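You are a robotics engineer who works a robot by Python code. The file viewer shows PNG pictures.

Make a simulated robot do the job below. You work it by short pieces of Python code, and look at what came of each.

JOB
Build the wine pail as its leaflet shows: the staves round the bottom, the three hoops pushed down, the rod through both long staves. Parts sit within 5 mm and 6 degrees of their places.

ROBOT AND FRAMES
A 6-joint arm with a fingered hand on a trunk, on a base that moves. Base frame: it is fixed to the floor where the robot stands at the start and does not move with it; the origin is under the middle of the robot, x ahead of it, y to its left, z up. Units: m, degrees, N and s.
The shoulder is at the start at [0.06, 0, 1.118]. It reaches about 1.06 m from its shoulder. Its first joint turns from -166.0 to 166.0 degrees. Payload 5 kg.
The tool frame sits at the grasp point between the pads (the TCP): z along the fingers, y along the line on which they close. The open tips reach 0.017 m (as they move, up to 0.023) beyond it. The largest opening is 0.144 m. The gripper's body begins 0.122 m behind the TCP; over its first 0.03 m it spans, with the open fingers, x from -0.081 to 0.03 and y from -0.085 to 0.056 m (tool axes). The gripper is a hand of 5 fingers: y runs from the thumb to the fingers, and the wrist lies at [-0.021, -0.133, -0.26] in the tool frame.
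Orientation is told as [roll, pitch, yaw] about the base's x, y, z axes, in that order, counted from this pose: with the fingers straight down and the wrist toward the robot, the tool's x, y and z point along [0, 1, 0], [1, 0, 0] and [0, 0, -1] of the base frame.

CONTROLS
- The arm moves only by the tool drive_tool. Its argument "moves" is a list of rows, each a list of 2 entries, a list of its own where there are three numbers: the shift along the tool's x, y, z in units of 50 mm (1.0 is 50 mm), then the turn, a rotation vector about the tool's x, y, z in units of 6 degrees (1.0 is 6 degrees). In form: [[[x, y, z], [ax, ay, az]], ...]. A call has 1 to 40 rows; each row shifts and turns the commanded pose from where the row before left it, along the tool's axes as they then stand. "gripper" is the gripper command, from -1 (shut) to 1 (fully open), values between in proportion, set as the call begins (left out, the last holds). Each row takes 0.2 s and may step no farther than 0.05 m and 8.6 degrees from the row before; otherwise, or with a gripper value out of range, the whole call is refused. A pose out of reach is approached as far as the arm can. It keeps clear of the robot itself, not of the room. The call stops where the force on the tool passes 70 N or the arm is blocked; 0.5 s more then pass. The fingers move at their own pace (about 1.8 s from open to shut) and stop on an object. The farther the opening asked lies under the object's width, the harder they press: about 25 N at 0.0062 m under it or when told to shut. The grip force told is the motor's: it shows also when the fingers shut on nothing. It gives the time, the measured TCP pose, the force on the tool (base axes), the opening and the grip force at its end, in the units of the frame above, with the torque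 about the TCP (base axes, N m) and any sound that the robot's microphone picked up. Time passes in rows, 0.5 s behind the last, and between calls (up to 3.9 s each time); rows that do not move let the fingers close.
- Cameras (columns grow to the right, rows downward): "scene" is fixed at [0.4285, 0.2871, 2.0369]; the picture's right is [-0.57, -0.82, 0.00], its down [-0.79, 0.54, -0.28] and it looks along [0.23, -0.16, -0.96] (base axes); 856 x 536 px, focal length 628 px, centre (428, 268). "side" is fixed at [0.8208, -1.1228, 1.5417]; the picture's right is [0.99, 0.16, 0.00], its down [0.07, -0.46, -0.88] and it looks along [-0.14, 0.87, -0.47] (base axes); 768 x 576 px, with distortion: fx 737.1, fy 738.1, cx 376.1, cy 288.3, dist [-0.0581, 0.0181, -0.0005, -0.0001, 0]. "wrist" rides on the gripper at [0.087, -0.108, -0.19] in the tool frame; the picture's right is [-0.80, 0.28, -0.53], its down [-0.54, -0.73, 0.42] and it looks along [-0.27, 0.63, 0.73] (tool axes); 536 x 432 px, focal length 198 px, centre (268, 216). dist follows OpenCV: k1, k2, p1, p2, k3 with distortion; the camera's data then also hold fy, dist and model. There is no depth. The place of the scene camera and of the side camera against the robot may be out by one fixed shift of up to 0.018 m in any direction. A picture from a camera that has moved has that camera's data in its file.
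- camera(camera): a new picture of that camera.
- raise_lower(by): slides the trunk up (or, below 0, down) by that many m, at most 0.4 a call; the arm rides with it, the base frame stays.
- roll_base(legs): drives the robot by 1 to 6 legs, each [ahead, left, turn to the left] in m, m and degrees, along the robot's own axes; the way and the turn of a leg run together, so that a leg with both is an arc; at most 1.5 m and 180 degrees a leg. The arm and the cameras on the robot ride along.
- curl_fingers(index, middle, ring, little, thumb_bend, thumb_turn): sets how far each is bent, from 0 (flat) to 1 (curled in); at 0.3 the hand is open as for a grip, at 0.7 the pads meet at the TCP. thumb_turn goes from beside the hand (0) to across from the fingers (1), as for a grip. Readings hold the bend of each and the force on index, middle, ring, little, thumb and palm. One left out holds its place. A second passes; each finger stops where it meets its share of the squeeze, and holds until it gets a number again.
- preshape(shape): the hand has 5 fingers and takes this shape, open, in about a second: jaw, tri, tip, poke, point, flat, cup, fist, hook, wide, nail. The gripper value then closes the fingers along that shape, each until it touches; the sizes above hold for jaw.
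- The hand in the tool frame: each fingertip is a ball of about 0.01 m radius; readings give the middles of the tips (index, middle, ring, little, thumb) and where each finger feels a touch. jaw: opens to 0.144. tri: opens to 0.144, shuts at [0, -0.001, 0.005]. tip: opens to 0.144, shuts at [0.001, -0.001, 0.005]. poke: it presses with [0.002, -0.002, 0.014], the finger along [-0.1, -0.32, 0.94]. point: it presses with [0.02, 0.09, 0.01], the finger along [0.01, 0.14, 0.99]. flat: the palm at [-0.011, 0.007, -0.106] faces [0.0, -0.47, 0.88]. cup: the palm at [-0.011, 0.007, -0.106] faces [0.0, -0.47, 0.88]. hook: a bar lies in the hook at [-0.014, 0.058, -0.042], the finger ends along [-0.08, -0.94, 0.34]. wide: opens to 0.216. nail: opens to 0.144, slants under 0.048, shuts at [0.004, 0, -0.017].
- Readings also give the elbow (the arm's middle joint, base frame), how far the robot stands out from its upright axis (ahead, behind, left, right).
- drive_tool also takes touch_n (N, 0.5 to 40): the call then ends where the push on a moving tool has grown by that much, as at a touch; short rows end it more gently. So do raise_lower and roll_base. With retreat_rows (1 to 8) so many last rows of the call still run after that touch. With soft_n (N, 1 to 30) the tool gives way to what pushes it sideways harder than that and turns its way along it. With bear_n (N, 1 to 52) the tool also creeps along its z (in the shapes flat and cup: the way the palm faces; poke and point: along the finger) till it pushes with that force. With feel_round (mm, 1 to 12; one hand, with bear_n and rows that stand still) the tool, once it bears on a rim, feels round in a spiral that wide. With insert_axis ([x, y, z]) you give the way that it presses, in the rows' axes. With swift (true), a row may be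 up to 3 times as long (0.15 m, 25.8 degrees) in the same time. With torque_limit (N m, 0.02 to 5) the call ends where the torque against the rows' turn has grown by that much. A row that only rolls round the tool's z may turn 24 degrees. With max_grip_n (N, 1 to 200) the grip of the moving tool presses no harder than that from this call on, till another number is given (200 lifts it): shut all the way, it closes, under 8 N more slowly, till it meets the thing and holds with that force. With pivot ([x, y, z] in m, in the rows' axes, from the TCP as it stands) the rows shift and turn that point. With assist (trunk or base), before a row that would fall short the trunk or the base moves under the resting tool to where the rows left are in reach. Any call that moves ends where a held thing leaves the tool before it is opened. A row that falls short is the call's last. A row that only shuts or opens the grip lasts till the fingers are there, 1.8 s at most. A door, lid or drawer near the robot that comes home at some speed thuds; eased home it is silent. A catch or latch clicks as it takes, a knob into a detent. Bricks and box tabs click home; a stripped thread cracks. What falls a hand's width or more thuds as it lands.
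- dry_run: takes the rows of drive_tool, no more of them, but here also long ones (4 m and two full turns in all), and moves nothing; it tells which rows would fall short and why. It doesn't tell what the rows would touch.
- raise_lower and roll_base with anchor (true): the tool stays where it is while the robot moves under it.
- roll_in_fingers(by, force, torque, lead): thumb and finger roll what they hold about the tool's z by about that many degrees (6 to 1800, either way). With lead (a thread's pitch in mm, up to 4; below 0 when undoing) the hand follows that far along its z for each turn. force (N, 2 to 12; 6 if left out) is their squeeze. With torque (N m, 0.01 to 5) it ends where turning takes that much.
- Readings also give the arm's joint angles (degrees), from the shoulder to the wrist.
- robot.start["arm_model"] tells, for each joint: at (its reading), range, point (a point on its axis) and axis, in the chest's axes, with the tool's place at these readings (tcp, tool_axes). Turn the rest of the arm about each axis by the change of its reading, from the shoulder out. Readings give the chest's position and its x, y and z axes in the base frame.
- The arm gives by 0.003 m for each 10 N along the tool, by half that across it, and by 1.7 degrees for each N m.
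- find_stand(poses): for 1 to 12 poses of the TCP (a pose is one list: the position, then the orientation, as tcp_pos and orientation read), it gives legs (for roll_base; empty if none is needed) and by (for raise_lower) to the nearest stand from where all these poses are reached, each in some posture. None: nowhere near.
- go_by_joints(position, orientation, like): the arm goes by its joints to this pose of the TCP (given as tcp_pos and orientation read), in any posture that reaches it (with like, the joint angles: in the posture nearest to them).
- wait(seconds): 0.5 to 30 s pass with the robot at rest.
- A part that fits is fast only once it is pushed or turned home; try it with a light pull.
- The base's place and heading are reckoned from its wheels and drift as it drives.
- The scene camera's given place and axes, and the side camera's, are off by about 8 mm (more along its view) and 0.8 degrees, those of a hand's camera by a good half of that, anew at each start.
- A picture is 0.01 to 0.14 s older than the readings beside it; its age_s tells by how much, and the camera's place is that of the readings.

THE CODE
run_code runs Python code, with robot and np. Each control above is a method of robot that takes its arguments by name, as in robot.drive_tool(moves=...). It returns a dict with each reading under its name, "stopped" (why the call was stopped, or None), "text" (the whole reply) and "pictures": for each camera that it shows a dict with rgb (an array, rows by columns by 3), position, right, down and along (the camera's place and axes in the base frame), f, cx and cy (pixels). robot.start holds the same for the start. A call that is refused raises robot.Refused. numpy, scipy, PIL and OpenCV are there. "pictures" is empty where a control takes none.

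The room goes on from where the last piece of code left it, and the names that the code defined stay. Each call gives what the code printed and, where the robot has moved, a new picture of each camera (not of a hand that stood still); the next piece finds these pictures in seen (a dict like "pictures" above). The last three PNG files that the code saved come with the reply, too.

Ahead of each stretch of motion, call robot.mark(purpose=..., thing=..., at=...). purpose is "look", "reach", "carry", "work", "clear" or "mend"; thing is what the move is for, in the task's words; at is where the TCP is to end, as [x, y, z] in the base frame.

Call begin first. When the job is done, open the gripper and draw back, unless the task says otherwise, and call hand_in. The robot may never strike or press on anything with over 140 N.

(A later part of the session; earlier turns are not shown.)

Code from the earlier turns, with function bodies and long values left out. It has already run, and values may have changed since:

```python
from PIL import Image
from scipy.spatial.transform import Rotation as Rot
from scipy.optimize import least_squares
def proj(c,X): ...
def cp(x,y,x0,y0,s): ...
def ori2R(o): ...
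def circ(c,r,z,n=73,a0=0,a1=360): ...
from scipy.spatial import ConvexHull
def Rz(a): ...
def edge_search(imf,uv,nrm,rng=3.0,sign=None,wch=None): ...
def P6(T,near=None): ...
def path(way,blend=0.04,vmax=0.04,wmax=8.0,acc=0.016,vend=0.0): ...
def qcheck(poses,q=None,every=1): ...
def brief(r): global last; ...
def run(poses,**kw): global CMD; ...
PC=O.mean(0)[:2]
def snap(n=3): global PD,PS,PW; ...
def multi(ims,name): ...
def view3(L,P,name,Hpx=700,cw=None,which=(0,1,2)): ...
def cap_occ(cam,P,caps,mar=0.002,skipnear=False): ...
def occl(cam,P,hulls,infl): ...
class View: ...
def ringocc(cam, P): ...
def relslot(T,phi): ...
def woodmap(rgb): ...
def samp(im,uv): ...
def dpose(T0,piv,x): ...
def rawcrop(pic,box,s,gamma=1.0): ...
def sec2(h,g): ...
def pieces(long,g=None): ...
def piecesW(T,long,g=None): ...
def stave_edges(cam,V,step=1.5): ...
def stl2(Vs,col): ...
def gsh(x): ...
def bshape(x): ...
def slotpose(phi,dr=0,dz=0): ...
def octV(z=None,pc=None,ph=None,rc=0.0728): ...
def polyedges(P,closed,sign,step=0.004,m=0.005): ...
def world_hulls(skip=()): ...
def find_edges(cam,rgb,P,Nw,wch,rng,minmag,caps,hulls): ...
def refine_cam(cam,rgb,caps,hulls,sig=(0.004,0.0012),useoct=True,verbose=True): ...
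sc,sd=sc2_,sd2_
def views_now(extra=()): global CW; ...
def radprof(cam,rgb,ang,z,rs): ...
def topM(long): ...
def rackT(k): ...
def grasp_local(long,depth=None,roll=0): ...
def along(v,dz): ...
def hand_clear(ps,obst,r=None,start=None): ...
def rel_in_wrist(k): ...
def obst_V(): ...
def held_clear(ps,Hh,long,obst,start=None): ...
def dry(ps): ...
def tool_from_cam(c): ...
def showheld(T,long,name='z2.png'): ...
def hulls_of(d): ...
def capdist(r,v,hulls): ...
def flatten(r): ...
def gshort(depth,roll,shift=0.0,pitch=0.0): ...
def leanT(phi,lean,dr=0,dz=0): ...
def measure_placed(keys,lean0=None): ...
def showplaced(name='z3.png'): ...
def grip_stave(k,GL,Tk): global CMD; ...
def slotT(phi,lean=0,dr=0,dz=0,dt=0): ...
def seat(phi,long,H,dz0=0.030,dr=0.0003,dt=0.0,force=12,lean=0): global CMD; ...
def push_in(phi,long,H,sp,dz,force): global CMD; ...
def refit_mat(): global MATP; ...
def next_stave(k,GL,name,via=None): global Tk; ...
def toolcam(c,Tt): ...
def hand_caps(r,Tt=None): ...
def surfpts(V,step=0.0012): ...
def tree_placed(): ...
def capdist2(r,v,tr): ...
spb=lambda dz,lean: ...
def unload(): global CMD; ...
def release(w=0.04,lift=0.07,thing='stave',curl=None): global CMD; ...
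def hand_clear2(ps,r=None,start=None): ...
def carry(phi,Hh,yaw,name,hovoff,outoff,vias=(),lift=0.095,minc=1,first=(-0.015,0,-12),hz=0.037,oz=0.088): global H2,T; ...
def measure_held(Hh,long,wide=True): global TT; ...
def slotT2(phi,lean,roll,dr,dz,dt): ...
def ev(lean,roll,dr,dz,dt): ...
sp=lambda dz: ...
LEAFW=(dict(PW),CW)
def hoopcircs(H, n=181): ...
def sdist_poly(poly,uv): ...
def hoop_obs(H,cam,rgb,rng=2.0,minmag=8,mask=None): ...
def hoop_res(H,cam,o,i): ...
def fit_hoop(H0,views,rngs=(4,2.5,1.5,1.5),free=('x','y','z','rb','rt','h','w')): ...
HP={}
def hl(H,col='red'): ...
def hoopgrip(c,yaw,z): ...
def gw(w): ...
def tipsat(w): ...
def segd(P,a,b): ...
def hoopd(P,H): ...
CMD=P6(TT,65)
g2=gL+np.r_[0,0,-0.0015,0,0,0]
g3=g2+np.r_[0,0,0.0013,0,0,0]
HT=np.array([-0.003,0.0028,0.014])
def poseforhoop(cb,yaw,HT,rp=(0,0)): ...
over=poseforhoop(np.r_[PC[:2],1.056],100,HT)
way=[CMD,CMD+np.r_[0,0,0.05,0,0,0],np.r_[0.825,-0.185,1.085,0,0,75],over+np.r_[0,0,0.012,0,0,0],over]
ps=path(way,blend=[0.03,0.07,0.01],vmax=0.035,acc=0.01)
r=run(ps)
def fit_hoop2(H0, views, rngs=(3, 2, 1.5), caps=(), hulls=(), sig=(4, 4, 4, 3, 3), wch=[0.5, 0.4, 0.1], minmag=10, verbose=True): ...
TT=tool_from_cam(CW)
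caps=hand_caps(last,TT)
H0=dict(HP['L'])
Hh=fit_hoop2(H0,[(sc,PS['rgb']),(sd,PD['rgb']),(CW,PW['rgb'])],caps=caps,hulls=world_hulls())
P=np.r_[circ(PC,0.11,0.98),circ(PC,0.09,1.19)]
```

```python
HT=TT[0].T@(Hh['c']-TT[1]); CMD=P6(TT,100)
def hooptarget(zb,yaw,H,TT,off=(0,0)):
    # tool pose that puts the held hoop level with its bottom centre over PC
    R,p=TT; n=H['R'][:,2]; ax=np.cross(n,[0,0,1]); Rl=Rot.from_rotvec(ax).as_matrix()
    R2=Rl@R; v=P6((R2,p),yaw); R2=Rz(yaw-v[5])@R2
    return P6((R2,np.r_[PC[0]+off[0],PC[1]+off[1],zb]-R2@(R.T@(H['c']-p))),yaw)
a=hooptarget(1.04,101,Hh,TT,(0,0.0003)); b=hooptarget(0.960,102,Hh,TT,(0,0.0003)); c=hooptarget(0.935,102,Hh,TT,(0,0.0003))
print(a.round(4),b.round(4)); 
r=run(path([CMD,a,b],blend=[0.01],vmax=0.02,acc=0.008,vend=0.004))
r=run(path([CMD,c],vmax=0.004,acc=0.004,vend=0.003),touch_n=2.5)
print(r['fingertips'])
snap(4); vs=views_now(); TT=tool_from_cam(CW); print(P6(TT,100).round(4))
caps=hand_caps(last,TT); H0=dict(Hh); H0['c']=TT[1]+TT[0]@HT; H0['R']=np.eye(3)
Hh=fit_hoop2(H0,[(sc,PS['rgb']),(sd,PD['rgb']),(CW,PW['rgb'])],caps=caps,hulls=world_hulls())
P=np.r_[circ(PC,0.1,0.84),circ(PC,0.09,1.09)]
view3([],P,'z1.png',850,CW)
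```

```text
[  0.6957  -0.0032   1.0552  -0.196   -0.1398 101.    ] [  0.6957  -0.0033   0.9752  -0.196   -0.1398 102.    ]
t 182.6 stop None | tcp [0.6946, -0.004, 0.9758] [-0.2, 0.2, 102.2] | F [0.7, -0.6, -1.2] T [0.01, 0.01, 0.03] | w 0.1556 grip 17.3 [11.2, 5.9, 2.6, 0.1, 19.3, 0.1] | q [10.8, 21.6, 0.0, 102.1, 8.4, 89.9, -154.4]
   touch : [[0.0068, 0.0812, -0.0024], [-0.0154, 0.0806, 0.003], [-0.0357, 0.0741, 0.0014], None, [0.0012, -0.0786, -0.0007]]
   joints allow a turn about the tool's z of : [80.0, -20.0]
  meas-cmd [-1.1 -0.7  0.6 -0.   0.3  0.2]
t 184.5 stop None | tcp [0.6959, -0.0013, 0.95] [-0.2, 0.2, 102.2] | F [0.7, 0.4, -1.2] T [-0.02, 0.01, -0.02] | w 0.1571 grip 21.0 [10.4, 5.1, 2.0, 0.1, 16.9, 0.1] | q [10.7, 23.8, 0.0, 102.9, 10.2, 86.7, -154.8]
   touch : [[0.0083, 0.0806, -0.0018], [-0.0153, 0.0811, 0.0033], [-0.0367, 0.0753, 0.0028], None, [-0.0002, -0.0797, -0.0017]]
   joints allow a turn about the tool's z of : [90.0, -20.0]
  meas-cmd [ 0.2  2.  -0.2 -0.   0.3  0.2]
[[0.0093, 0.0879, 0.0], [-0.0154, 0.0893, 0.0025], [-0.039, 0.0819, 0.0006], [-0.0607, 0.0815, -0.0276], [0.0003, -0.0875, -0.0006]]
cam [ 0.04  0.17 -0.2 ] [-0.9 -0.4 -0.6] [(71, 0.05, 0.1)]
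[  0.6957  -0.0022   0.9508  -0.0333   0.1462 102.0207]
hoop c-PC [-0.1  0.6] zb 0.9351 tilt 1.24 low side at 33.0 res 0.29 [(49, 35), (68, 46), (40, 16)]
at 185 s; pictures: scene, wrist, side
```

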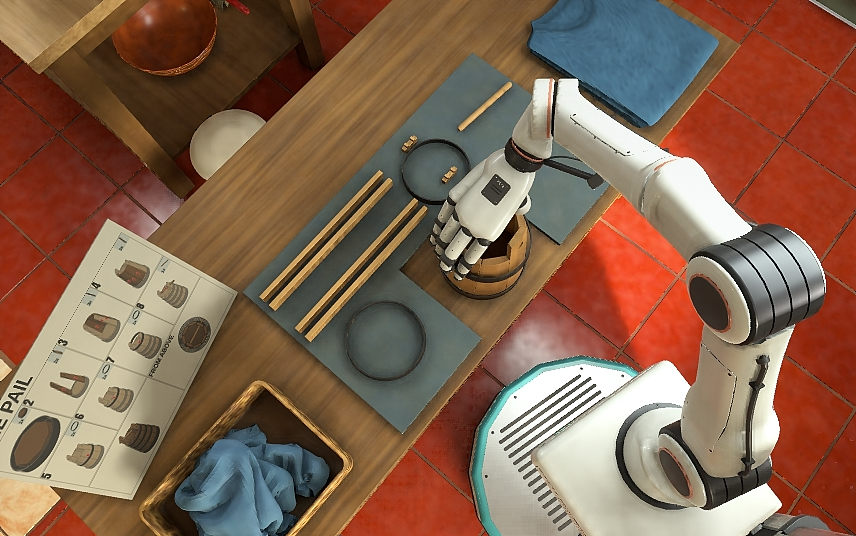

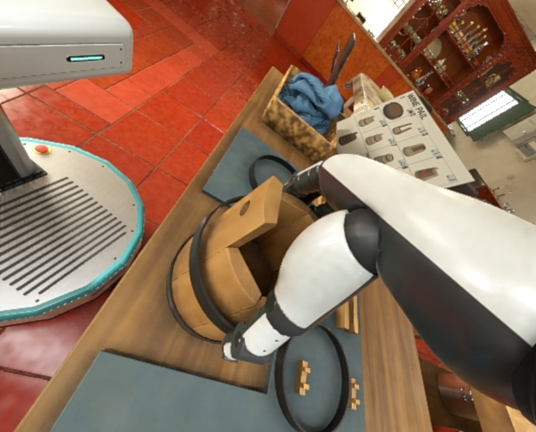

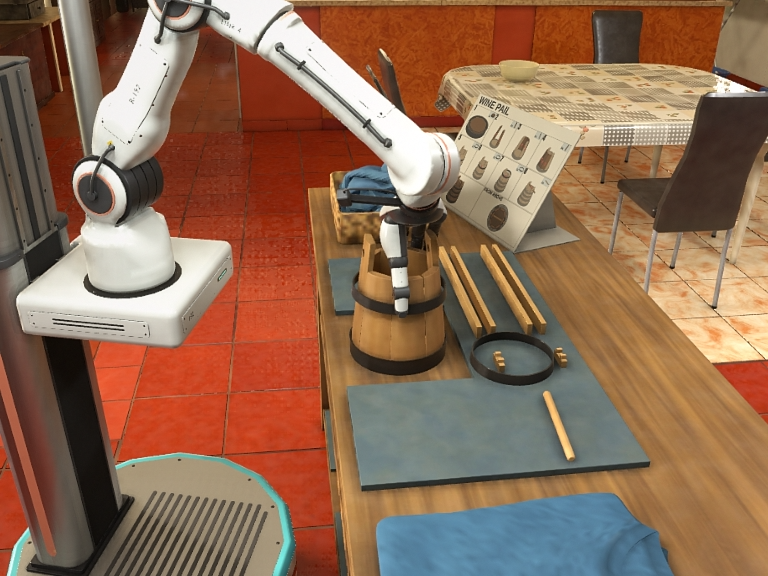

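View /workdir/runs/start0/z1.png

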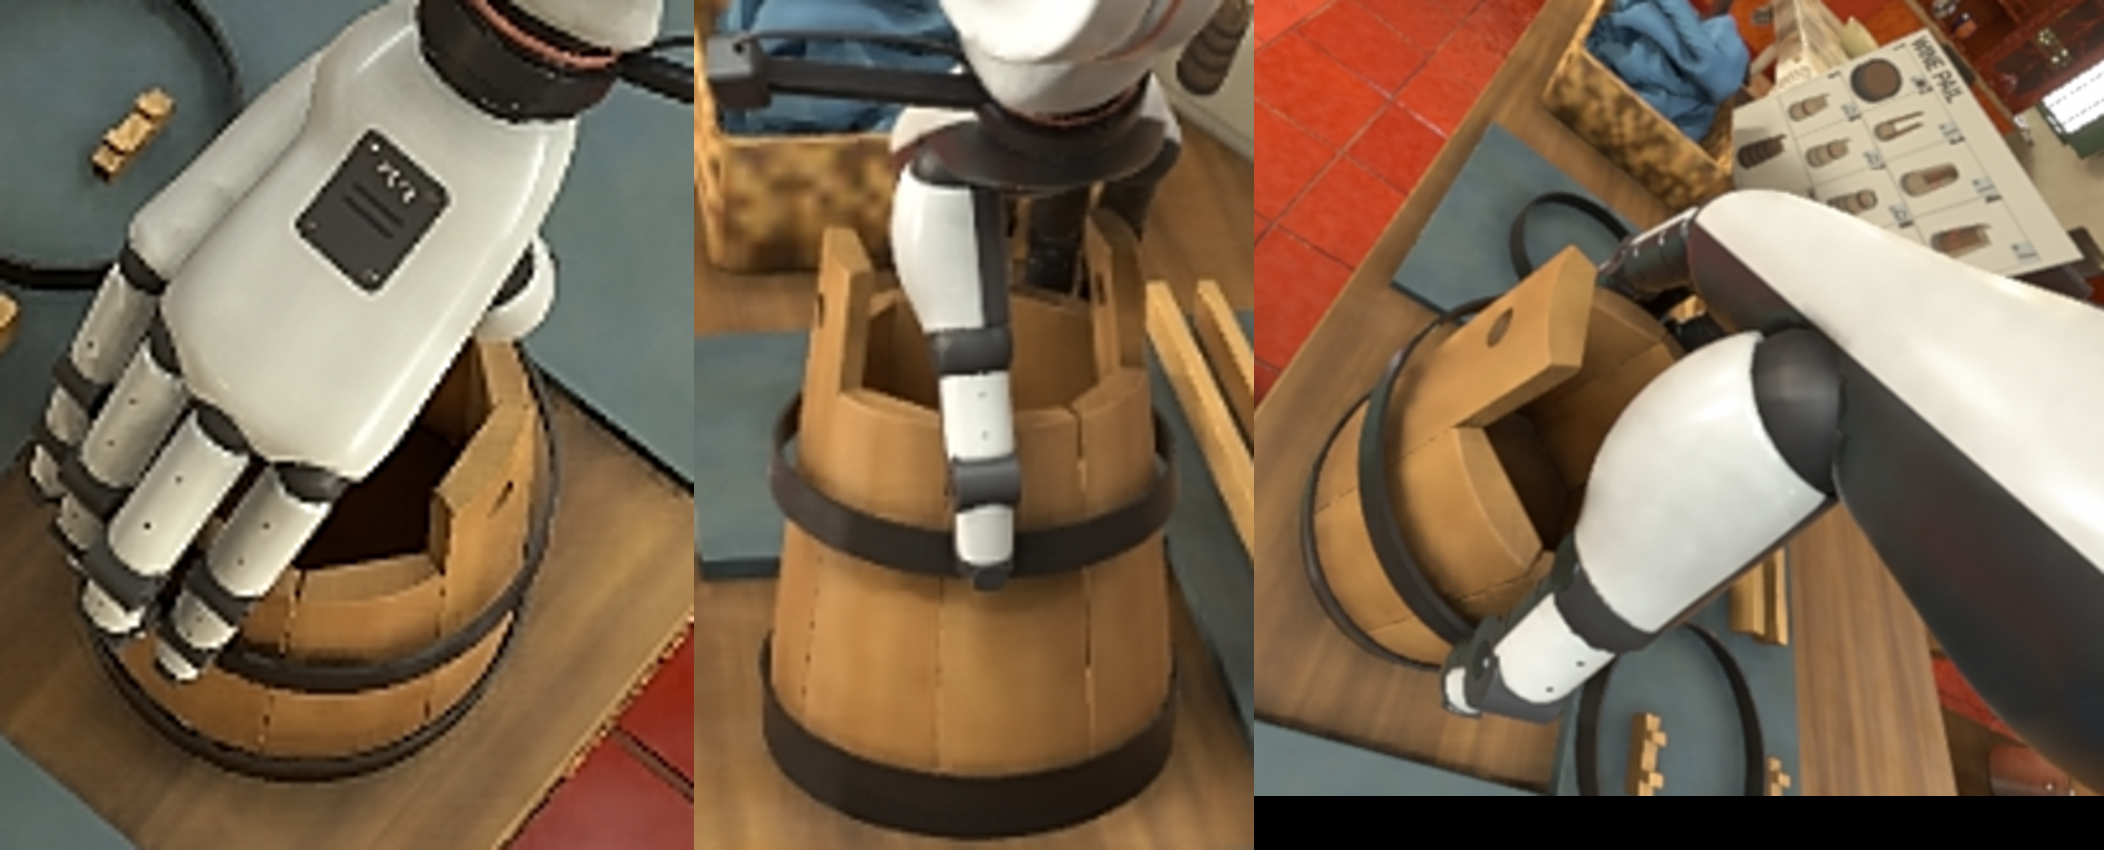

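```python
HT=TT[0].T@(Hh['c']-TT[1]); CMD=P6(TT,100)
c=hooptarget(0.919,102,Hh,TT,(0,0.0003)); print(c.round(4))
a=c.copy(); a[2]=CMD[2]-0.004
r=run(np.r_[[a],path([a,c],vmax=0.003,acc=0.004,vend=0.003)],touch_n=2.5)
print(r['fingertips'])
snap(3); vs=views_now(); TT=tool_from_cam(CW); print(P6(TT,100).round(4))
caps=hand_caps(last,TT); H0=dict(Hh); H0['c']=TT[1]+TT[0]@HT; H0['R']=np.eye(3)
Hh=fit_hoop2(H0,[(sc,PS['rgb']),(sd,PD['rgb']),(CW,PW['rgb'])],caps=caps,hulls=world_hulls())
view3([],P,'z1.png',850,CW)
```

```text
[  0.6955  -0.0027   0.9346  -1.1869  -0.3036 102.    ]
t 186.2 stop stopped in row 6: the force on the tool changed by as much as was asked; the commanded pose now lies on the row's line, as far along as the tool got | tcp [0.6964, -0.0046, 0.9407] [-1.4, -0.5, 102.2] | F [0.4, -0.1, -1.6] T [-0.03, 0.04, 0.05] | w 0.1565 grip 11.3 [8.8, 4.5, 1.6, 0.2, 14.5, 0.1] | q [11.3, 24.1, 0.0, 104.2, 12.0, 84.9, -156.6]
   touch : [[0.0077, 0.0806, -0.0025], [-0.0148, 0.081, 0.0034], [-0.0354, 0.0758, 0.0016], None, [-0.0005, -0.0785, -0.0014]]
   joints allow a turn about the tool's z of : [90.0, -20.0]
   stopped in row 6 : the force on the tool changed by as much as was asked; the commanded pose now lies on the row's line, as far along as the tool got
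[[0.0093, 0.0879, 0.0], [-0.0154, 0.0893, 0.0025], [-0.0391, 0.0826, 0.0016], [-0.0613, 0.0785, -0.0261], [0.0003, -0.0875, -0.0006]]
cam [ 0.04  0.21 -0.21] [-1.8 -0.7  0. ] [(72, 0.03, 0.1)]
[  0.6952  -0.0035   0.9407  -1.1716  -0.3545 102.056 ]
hoop c-PC [-0.1 -0.4] zb 0.9254 tilt 0.59 low side at -146.0 res 0.29 [(46, 38), (67, 50), (36, 15)]
at 186 s; pictures: scene, wrist, side
```

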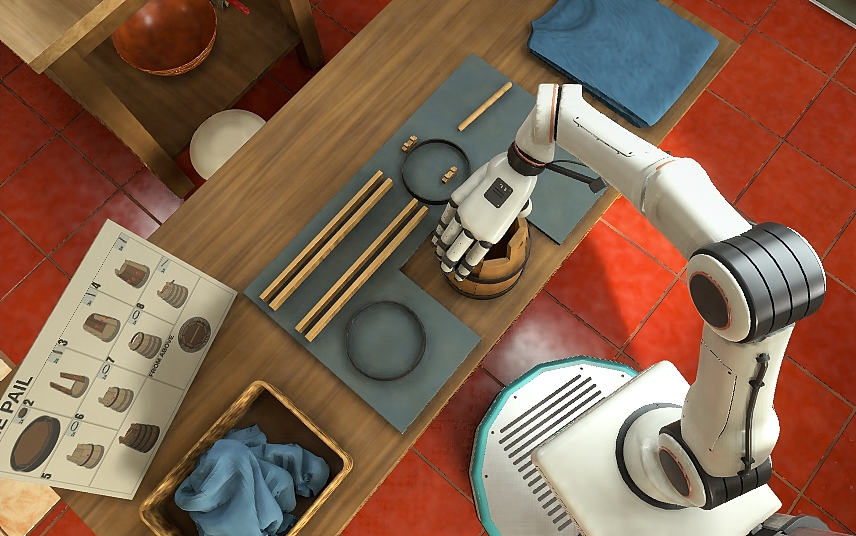

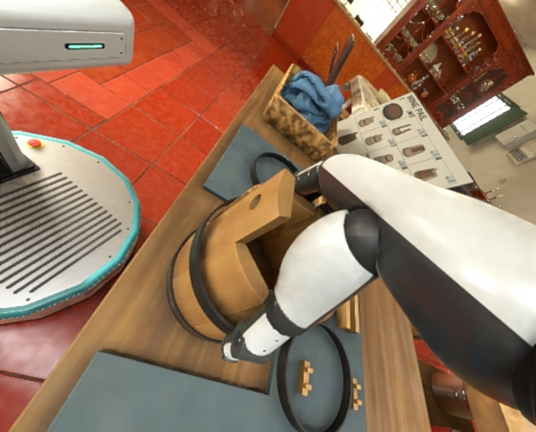

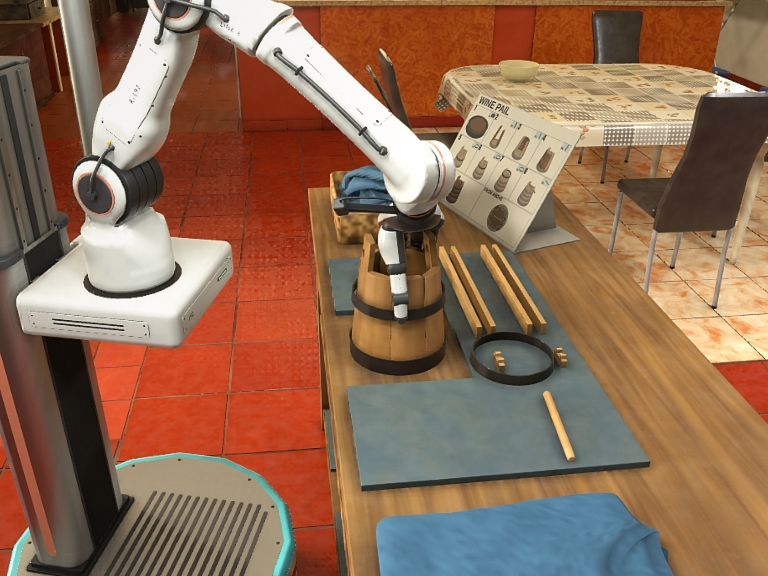

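View /workdir/runs/start0/z1.png

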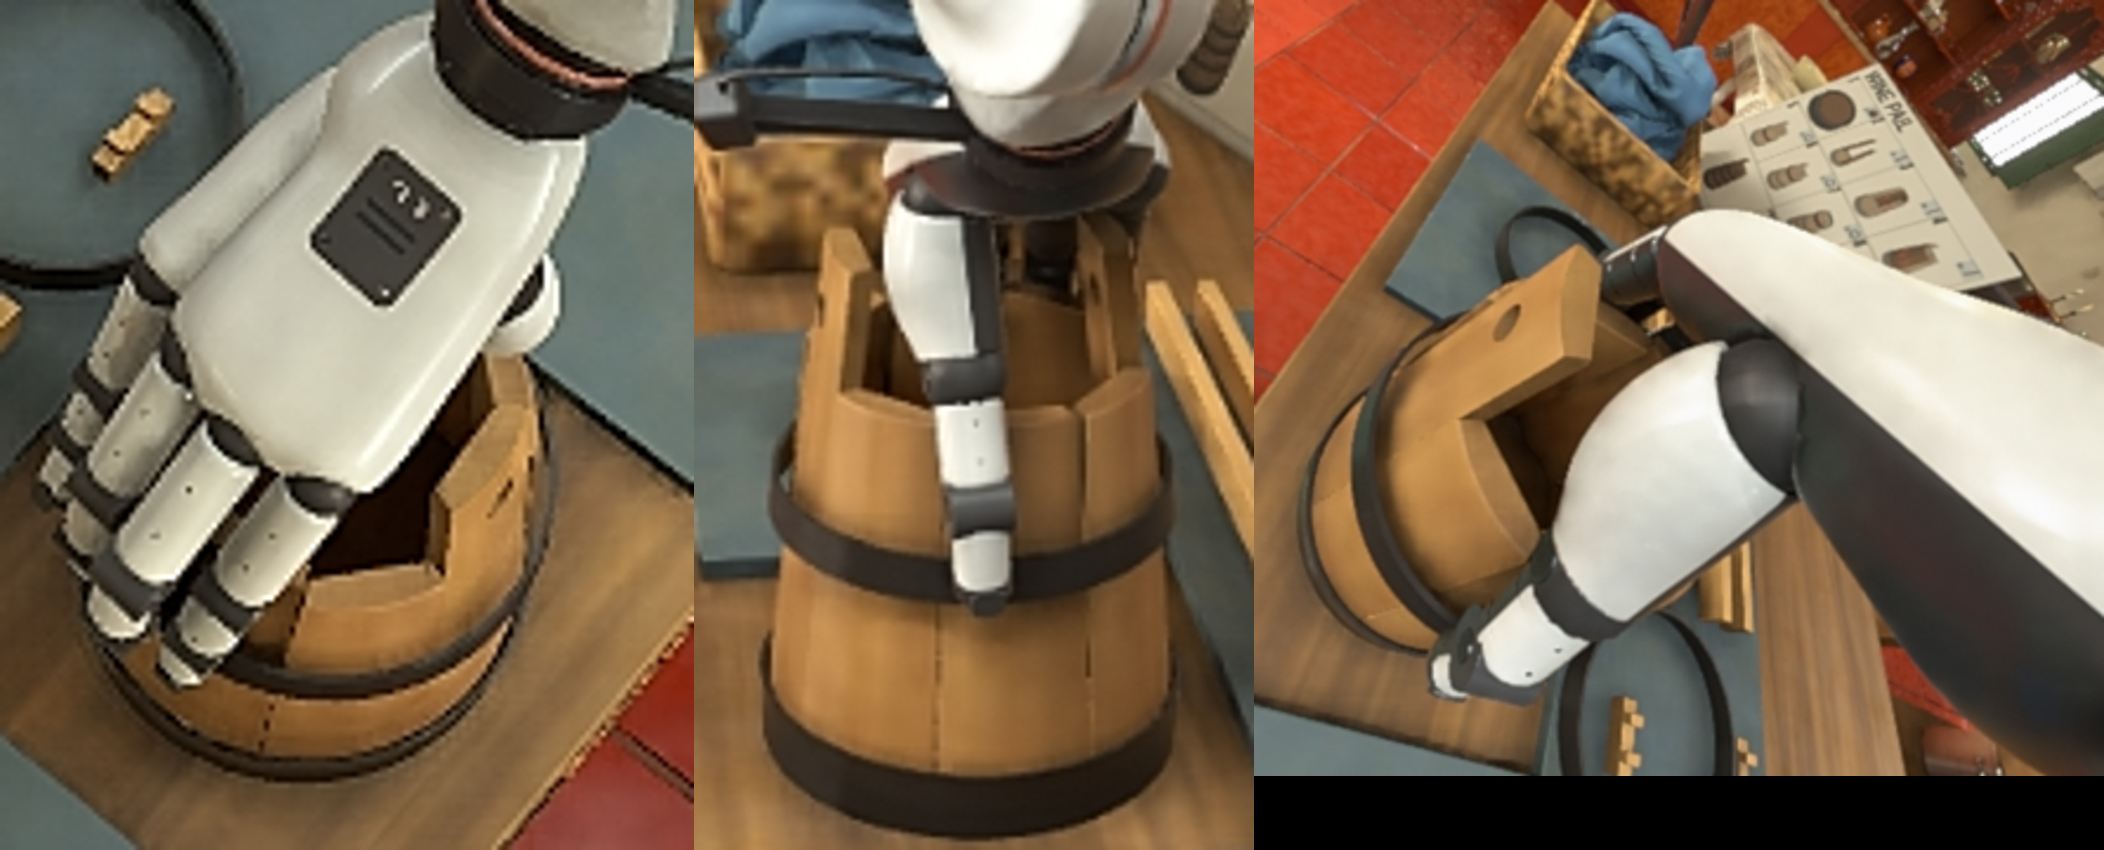

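```python
CMD=P6(TT,100)
top=CMD.copy(); top[2]=1.066; top[3:5]=0
robot.mark(purpose='clear',thing='largest hoop',at=list(top[:3]))
ps=np.r_[[CMD,CMD,CMD],path([CMD,CMD+np.r_[0,0,0.04,0,0,0],top],vmax=0.03,acc=0.01,vend=0.01)]
r=run(ps,gripper=gw(0.174)); print(r['text'][-400:])
snap(6); vs=views_now(); TT=tool_from_cam(CW); print(P6(TT,100).round(4))
P=np.r_[circ(PC,0.1,0.82),circ(PC,0.07,1.05)]
view3([],P,'z1.png',850,CW)
```

```text
t 189.5 stop None | tcp [0.6941, -0.0026, 1.0661] [-0.5, -0.3, 102.2] | F [-0.3, 0.3, 0.2] T [0.0, 0.04, -0.01] | w 0.1739 grip 0.1 [0.0, 0.0, 0.1, 0.1, 0.0, 0.0] | q [11.1, 15.9, 0.0, 96.6, 2.2, 102.4, -153.9]
   joints allow a turn about the tool's z of : [90.0, -20.0]
  meas-cmd [-1.1  0.9  0.1 -0.5 -0.3  0.1]
t angles: [11.1, 15.9, 0.0, 96.6, 2.2, 102.4, -153.9]
elbow: [0.3522, -0.0554, 1.4473]
joints allow a turn about the tool's z of: [90.0, -20.0]
trunk travel left (down, up): [-0.527, 0.063]
robot x, y, heading: [0.1591, -0.0263, -0.2]
stands out: [0.648, 0.319, 0.319, 0.319]
chest position: [0.1623, -0.0291, 1.1178]
chest axes: [[1.0, -0.0002, -0.001], [0.0002, 1.0, -0.0003], [0.001, 0.0003, 1.0]]
cam [ 0.02  0.25 -0.19] [-0.9 -0.7  0.5] [(70, -0.02, 0.08)]
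[  0.6946  -0.0031   1.0653  -0.3053  -0.2303 102.179 ]
at 190 s; pictures: scene, wrist, side
```

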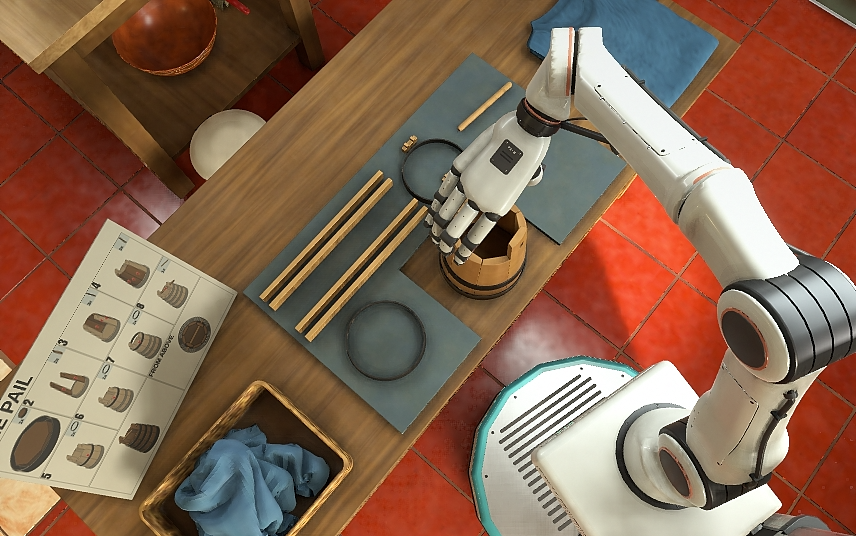

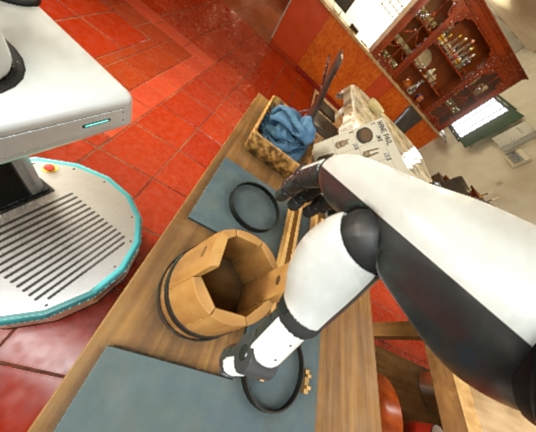

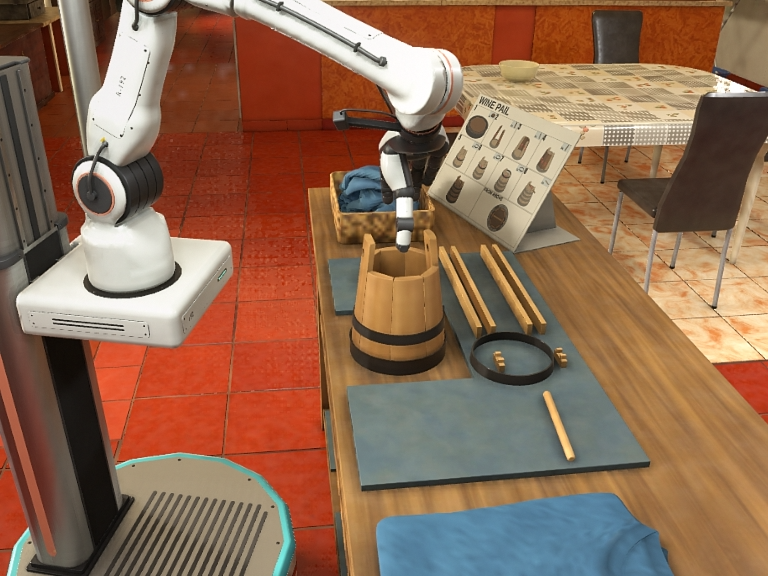

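View /workdir/runs/start0/z1.png

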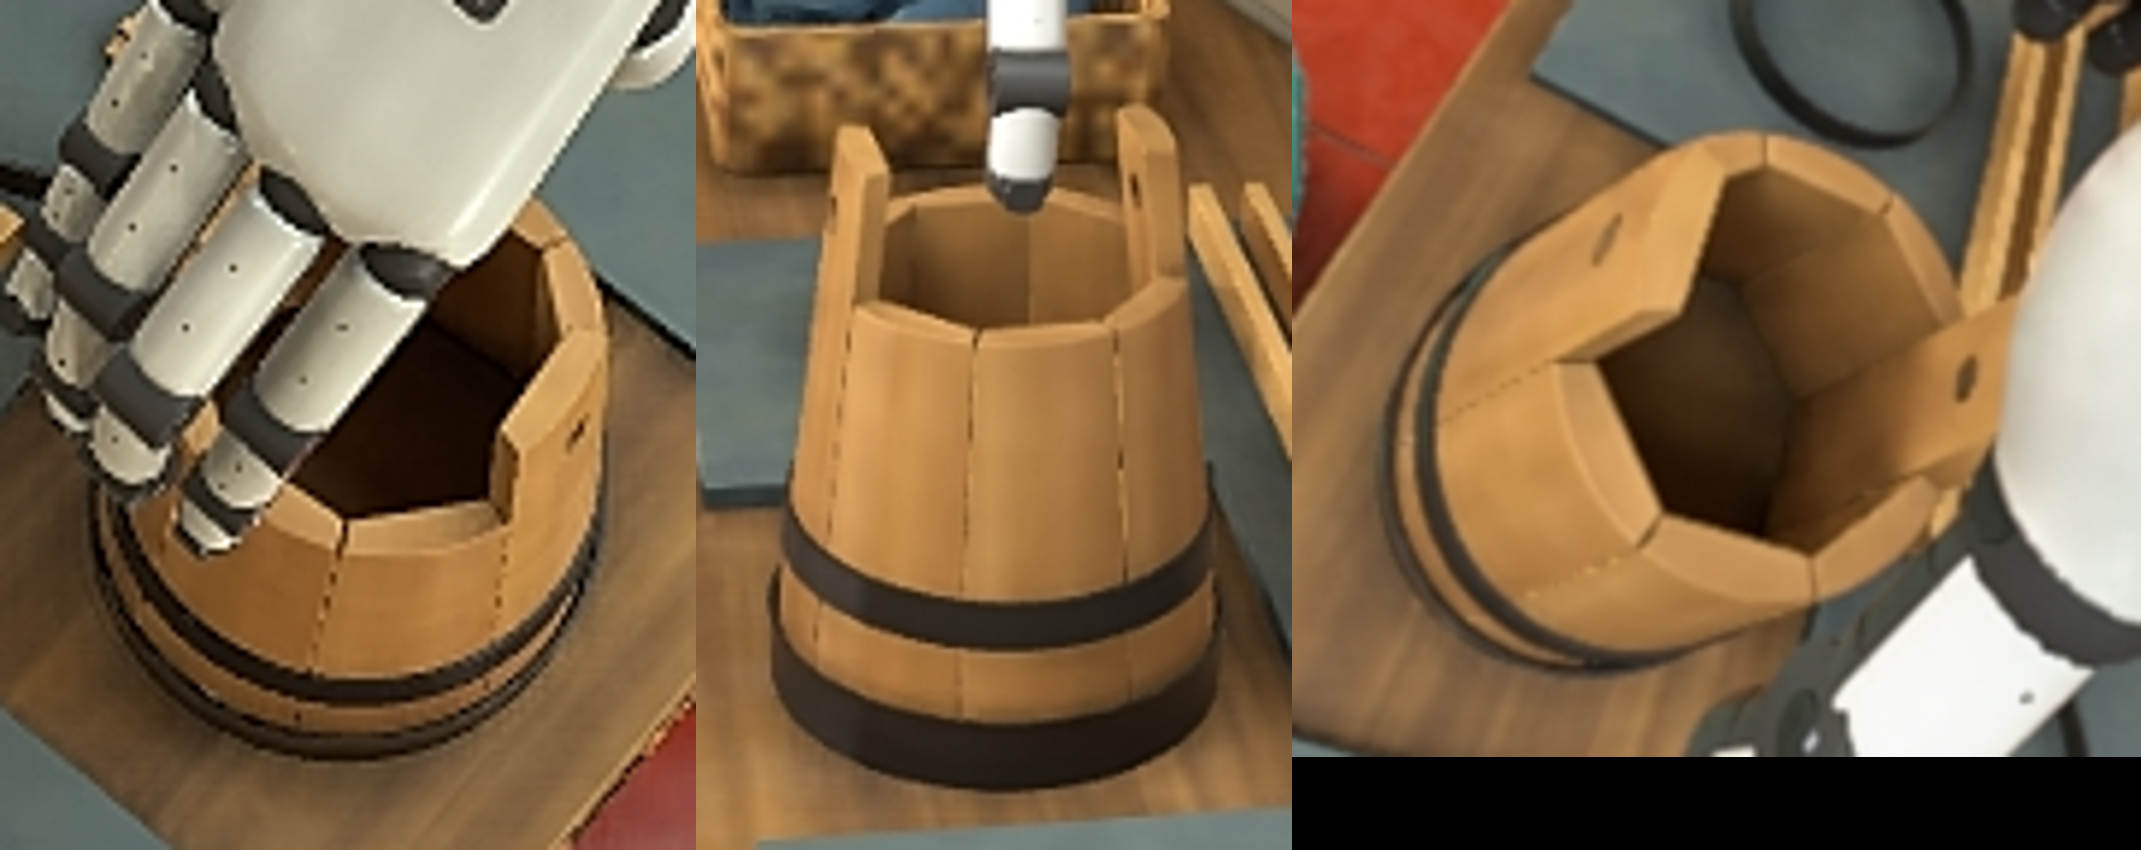

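```python
def pailhull(top=0.992): return ConvexHull(np.r_[circ(PC,0.0825,0.825,33),circ(PC,0.0825,0.853,33),circ(PC,0.0825-0.1175*(top-0.853),top,33)]).equations
def fit_on(H0,zb,views=None,caps=(),rngs=(3,2,1.5,1.2)):
    G=dict(H0); G['c']=np.r_[PC[:2],zb]; G['R']=np.eye(3); G['w']=0.002
    views=views or [(sc,PS['rgb']),(sd,PD['rgb']),(CW,PW['rgb'])]
    def mk(x):
        H=dict(G); H['c']=G['c']+x[:3]*1e-3; H['R']=Rot.from_rotvec(np.radians([x[3],x[4],0])).as_matrix(); return H
    x=np.zeros(5)
    for rg in rngs:
        H=mk(x); W=hoopcircs(H,181); O=[]
        for cam,rgb in views:
            for key,up in (('ob',-1),('it',1)):
                P=W[key]; rad=P-H['c']; rad[:,2]=0; rad/=np.linalg.norm(rad,axis=1)[:,None]; nrm=rad+np.array([0,0,0.1175])
                v=cam['t']-P; v/=np.linalg.norm(v,axis=1)[:,None]; ok=(nrm*v).sum(1)>0.22
                if len(caps): ok&=~cap_occ(cam,P,caps,0.005)
                uv=proj(cam,P); ok&=(uv[:,0]>6)&(uv[:,1]>6)&(uv[:,0]<rgb.shape[1]-6)&(uv[:,1]<rgb.shape[0]-6)
                tg=np.gradient(uv,axis=0); n=np.c_[tg[:,1],-tg[:,0]]; n/=np.linalg.norm(n,axis=1)[:,None]
                n*=np.sign(((proj(cam,P+up*0.002*(np.array([0,0,1.])-0.1175*rad))-uv)*n).sum(1))[:,None]
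                idx=np.where(ok)[0]
                if not len(idx): continue
                off,mag=edge_search(rgb.astype(float),uv[idx],n[idx],rg,1,[1,0,0]); g=mag>20
                O.append((cam,key,idx[g],(uv[idx]+off[:,None]*n[idx])[g],n[idx][g]))
        def f(x):
            W=hoopcircs(mk(x),181)
            return np.concatenate([((proj(c,W[k][i])-u)*n).sum(1) for c,k,i,u,n in O if len(i)]+[x*np.array([3,3,0.05,0.1,0.1])])
        s=least_squares(f,x,loss='soft_l1',f_scale=0.3); x=s.x
    H=mk(x); n=H['R'][:,2]
    print('hoop c-PC',((H['c'][:2]-PC[:2])*1000).round(1),'zb',H['c'][2].round(4),'tilt',np.degrees(np.arccos(n[2])).round(2),'low side at',np.degrees(np.arctan2(n[1],n[0])).round(),'res',np.median(abs(s.fun)).round(2),[len(o[2]) for o in O])
    return H
caps=hand_caps(last,TT); ON={}
ON['L']=fit_on(HP['L'],0.876,caps=caps)
_=fit_on(HP['L'],0.876,[(sd,PD['rgb'])],caps=caps)
view3(hl(ON['L']),P,'z1.png',850,CW)
print(type(LEAFW[0]),LEAFW[1].keys())
pic,cam=LEAFW; Image.fromarray(pic['rgb']).resize((1072,864),Image.BICUBIC).save('z2.png')
multi([rawcrop(PS,(60,395,170,485),9),rawcrop(PD,(435,140,545,240),9)],'z3.png')
```

```text
hoop c-PC [0.2 1.1] zb 0.8787 tilt 1.56 low side at -67.0 res 0.17 [57, 56, 75, 76, 28, 32]
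hoop c-PC [0. 0.] zb 0.8783 tilt 0.88 low side at -43.0 res 0.14 [75, 76]
<class 'dict'> dict_keys(['R', 't', 'fx', 'fy', 'cx', 'cy', 'dist'])
at 190 s; pictures: z2.png, z3.png
```

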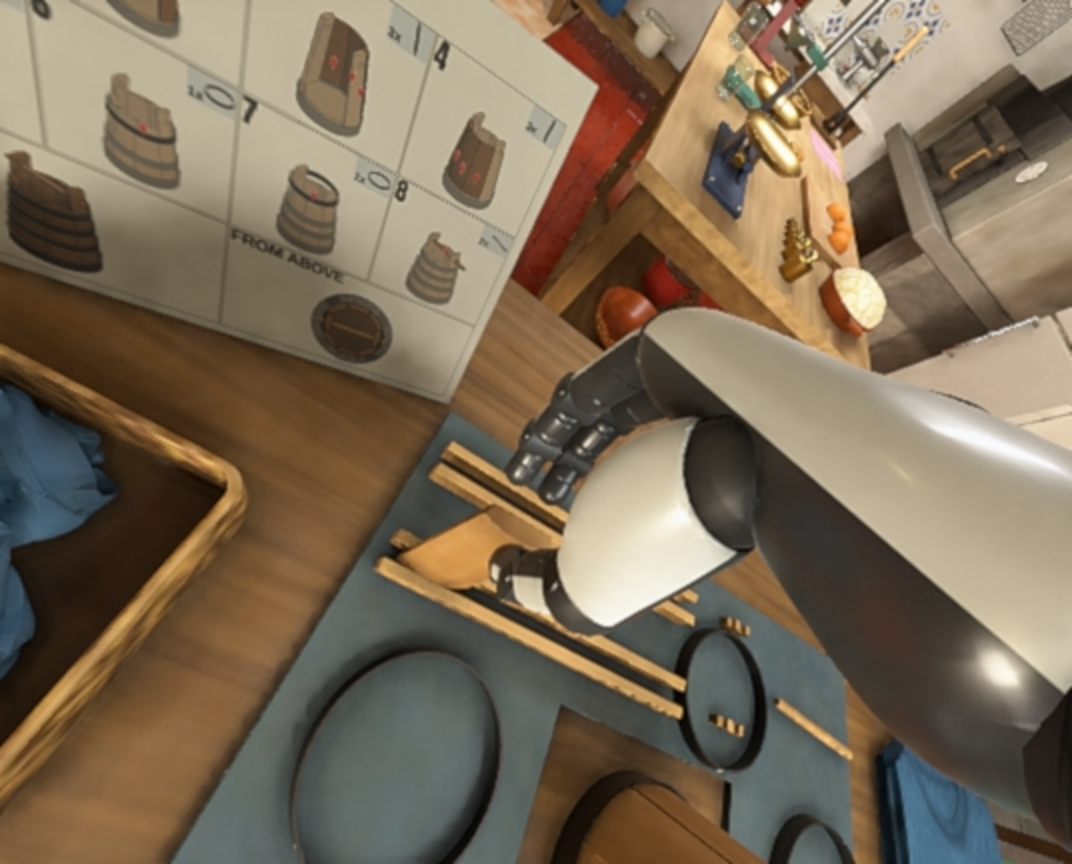

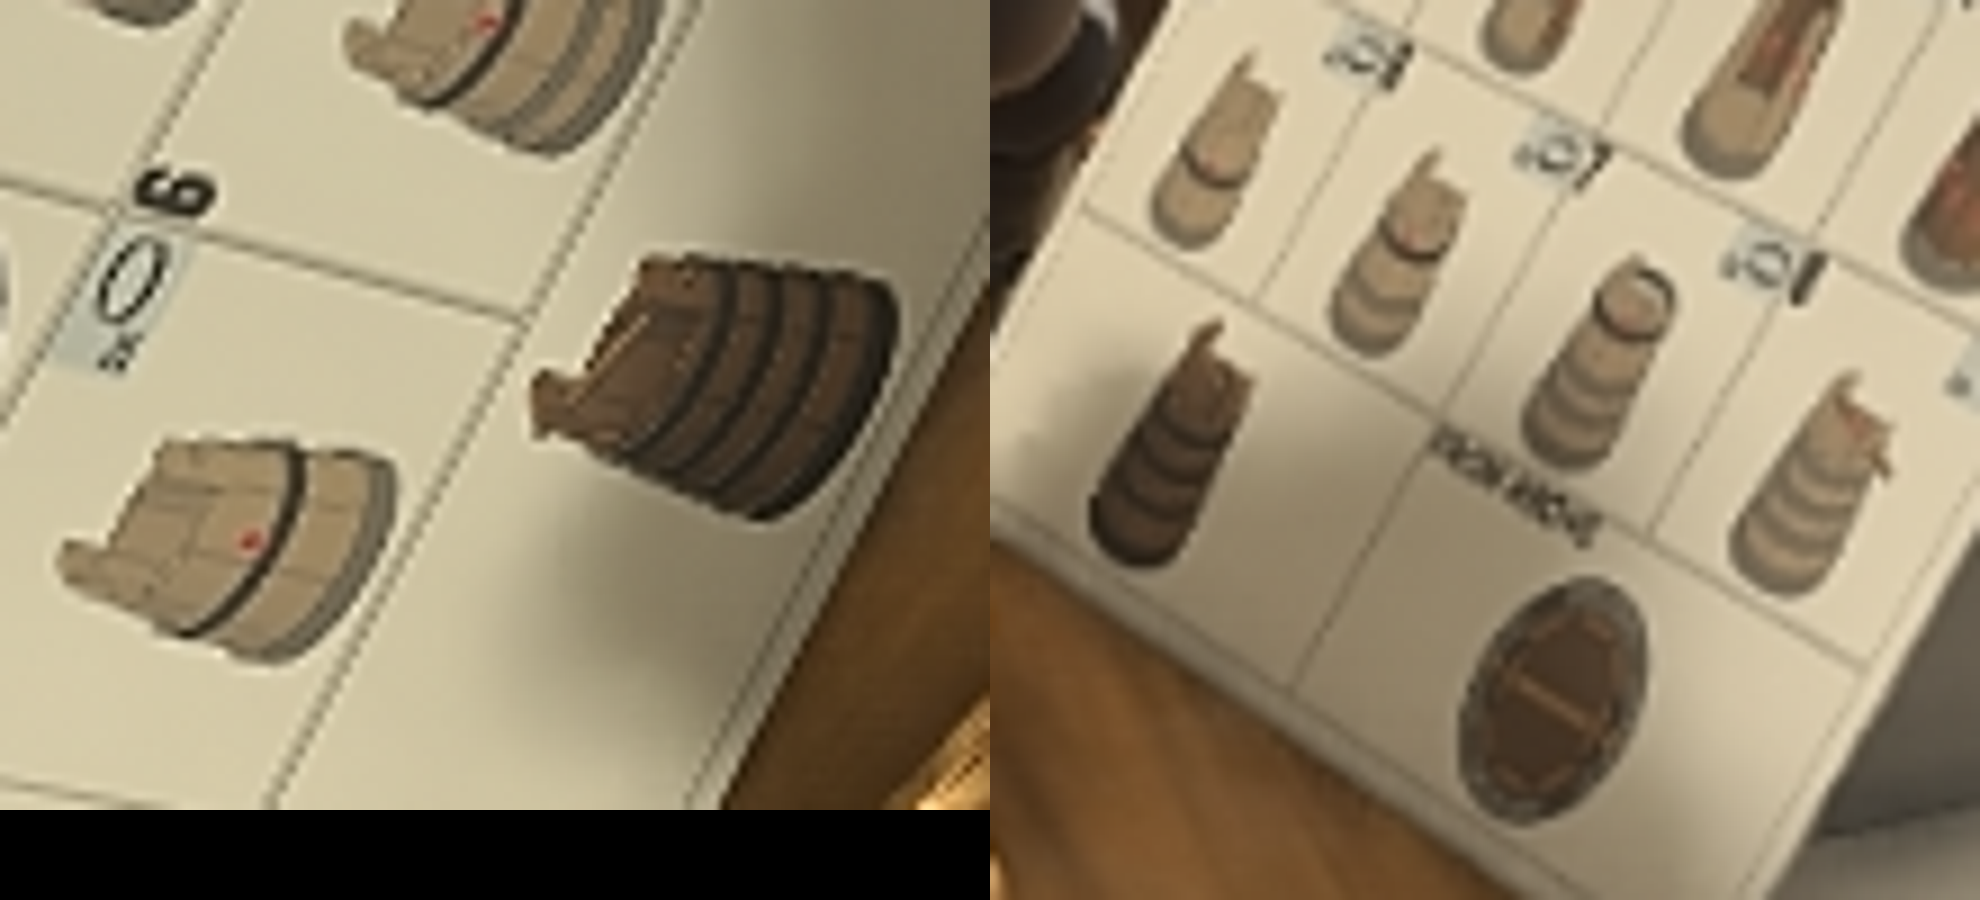

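```python
import cv2
# leaflet plane from grid points seen in scene + side
ps_=[cp(523,322,60,395,9),cp(115,212,60,395,9)]
multi([rawcrop(PS,(0,205,250,510),4),rawcrop(PD,(420,85,590,260),7)],'z2.png')
rawcrop(LEAFW[0],(0,0,310,210),6).save('z3.png')
```

```text
at 190 s; pictures: z3.png
```

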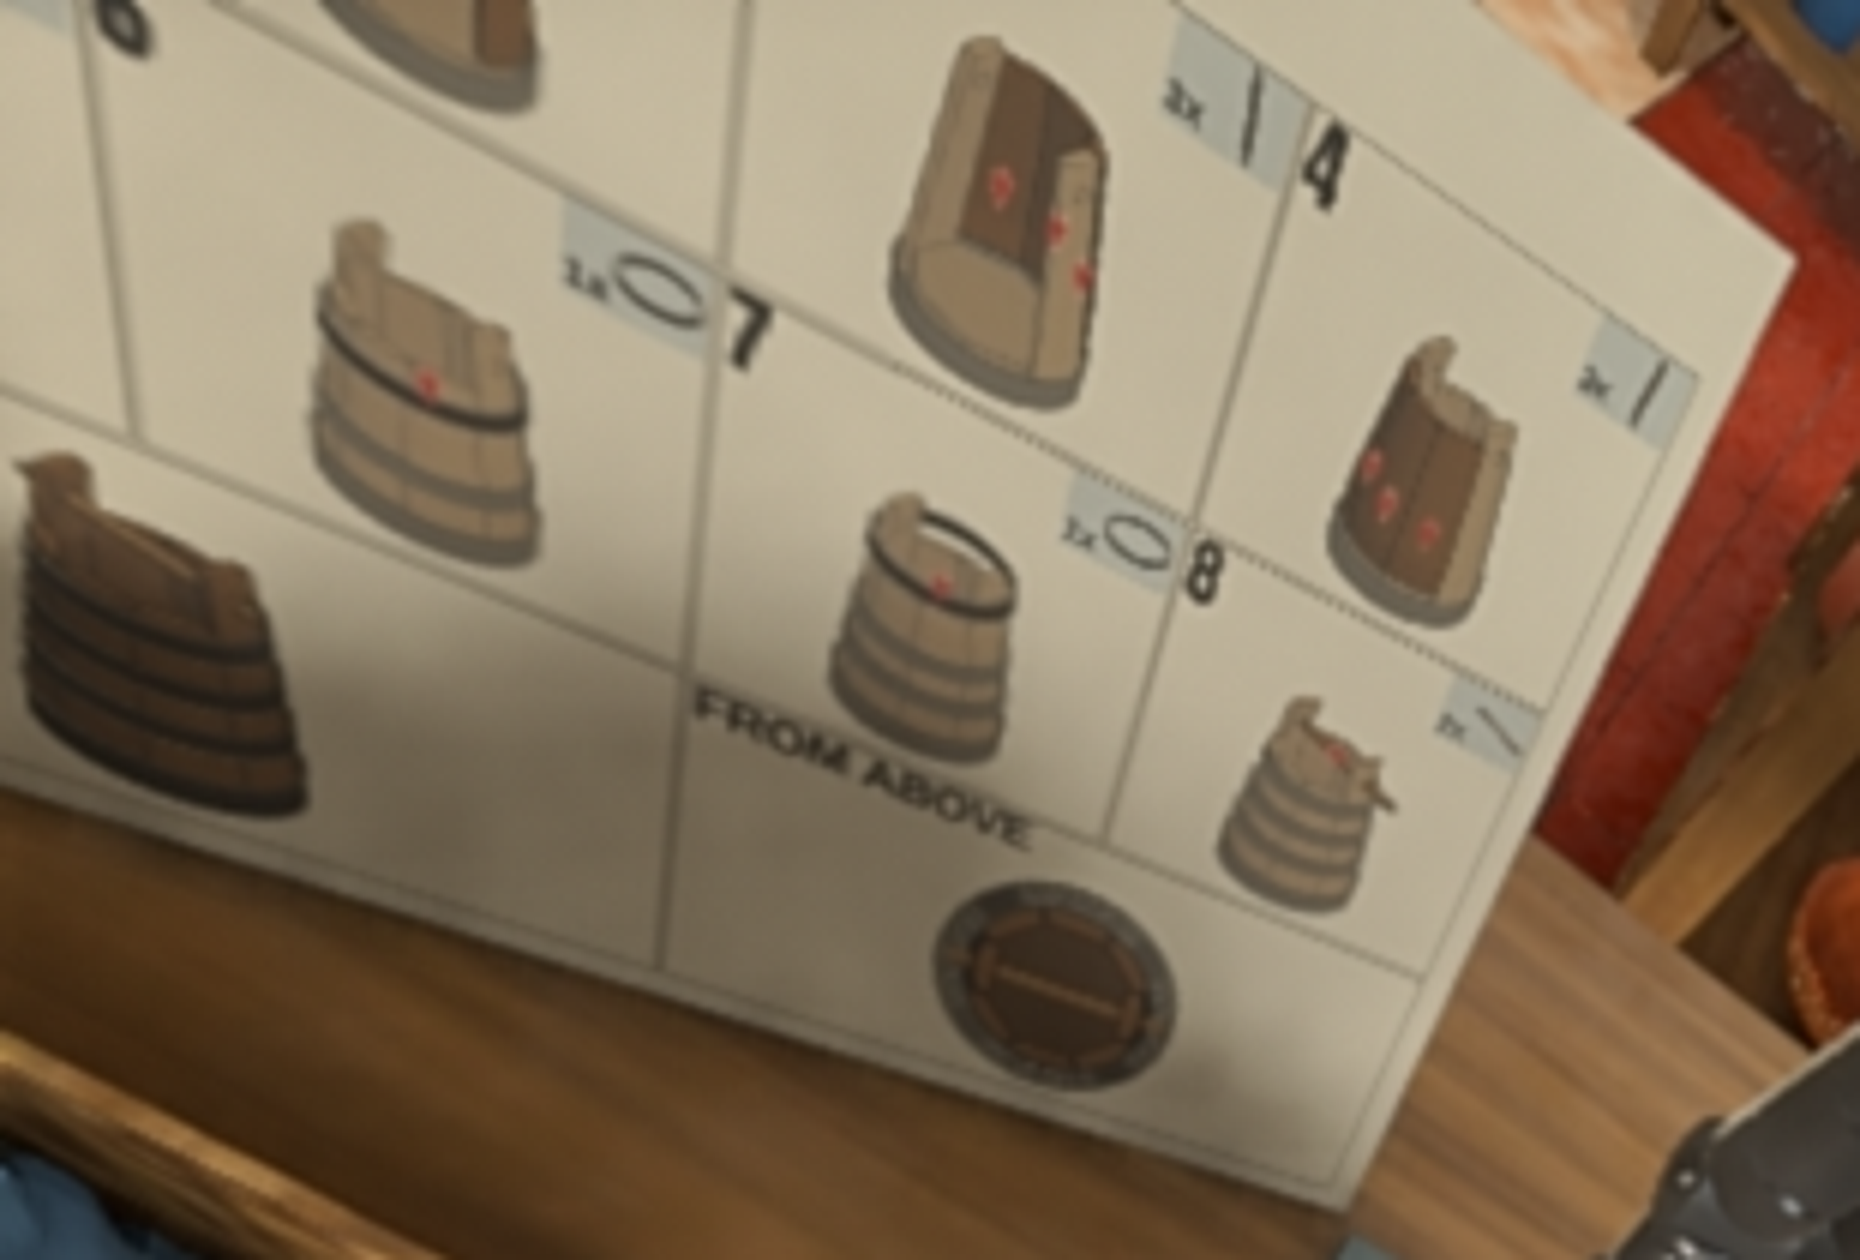

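```python
src=np.array([(722,268),(1190,523),(1545,715),(137,442),(685,675),(1105,843),(1422,978),(660,970),(1330,1187),(1315,103),(1697,378)],float)/6
dst=np.array([(2,1),(3,1),(4,1),(1,2),(2,2),(3,2),(4,2),(2,3),(4,3),(3,0),(4,0)],float)*[455*2,385*2]
Hm_,_=cv2.findHomography(src-0.5,dst-0.5); print((cv2.perspectiveTransform((src-0.5)[None],Hm_)[0]+0.5-dst).round())
LR=cv2.warpPerspective(LEAFW[0]['rgb'],Hm_,(3700,2400),flags=cv2.INTER_CUBIC)
a=Image.fromarray((255*(LR/255.)**0.65).astype(np.uint8))
multi([a.crop((610,1540,1210,2310)),a.crop((1060,770,1660,1540)),a.crop((1970,770,2570,1540)),a.crop((2880,770,3480,1540))],'z3.png')
```

```text
[[-3. -4.]
 [-5. -1.]
 [ 2. -2.]
 [ 2. -1.]
 [-4. 10.]
 [ 7. -4.]
 [-6.  4.]
 [-1. -3.]
 [ 3. -1.]
 [ 6.  2.]
 [-2.  0.]]
at 190 s; pictures: none, as the robot has not moved
```

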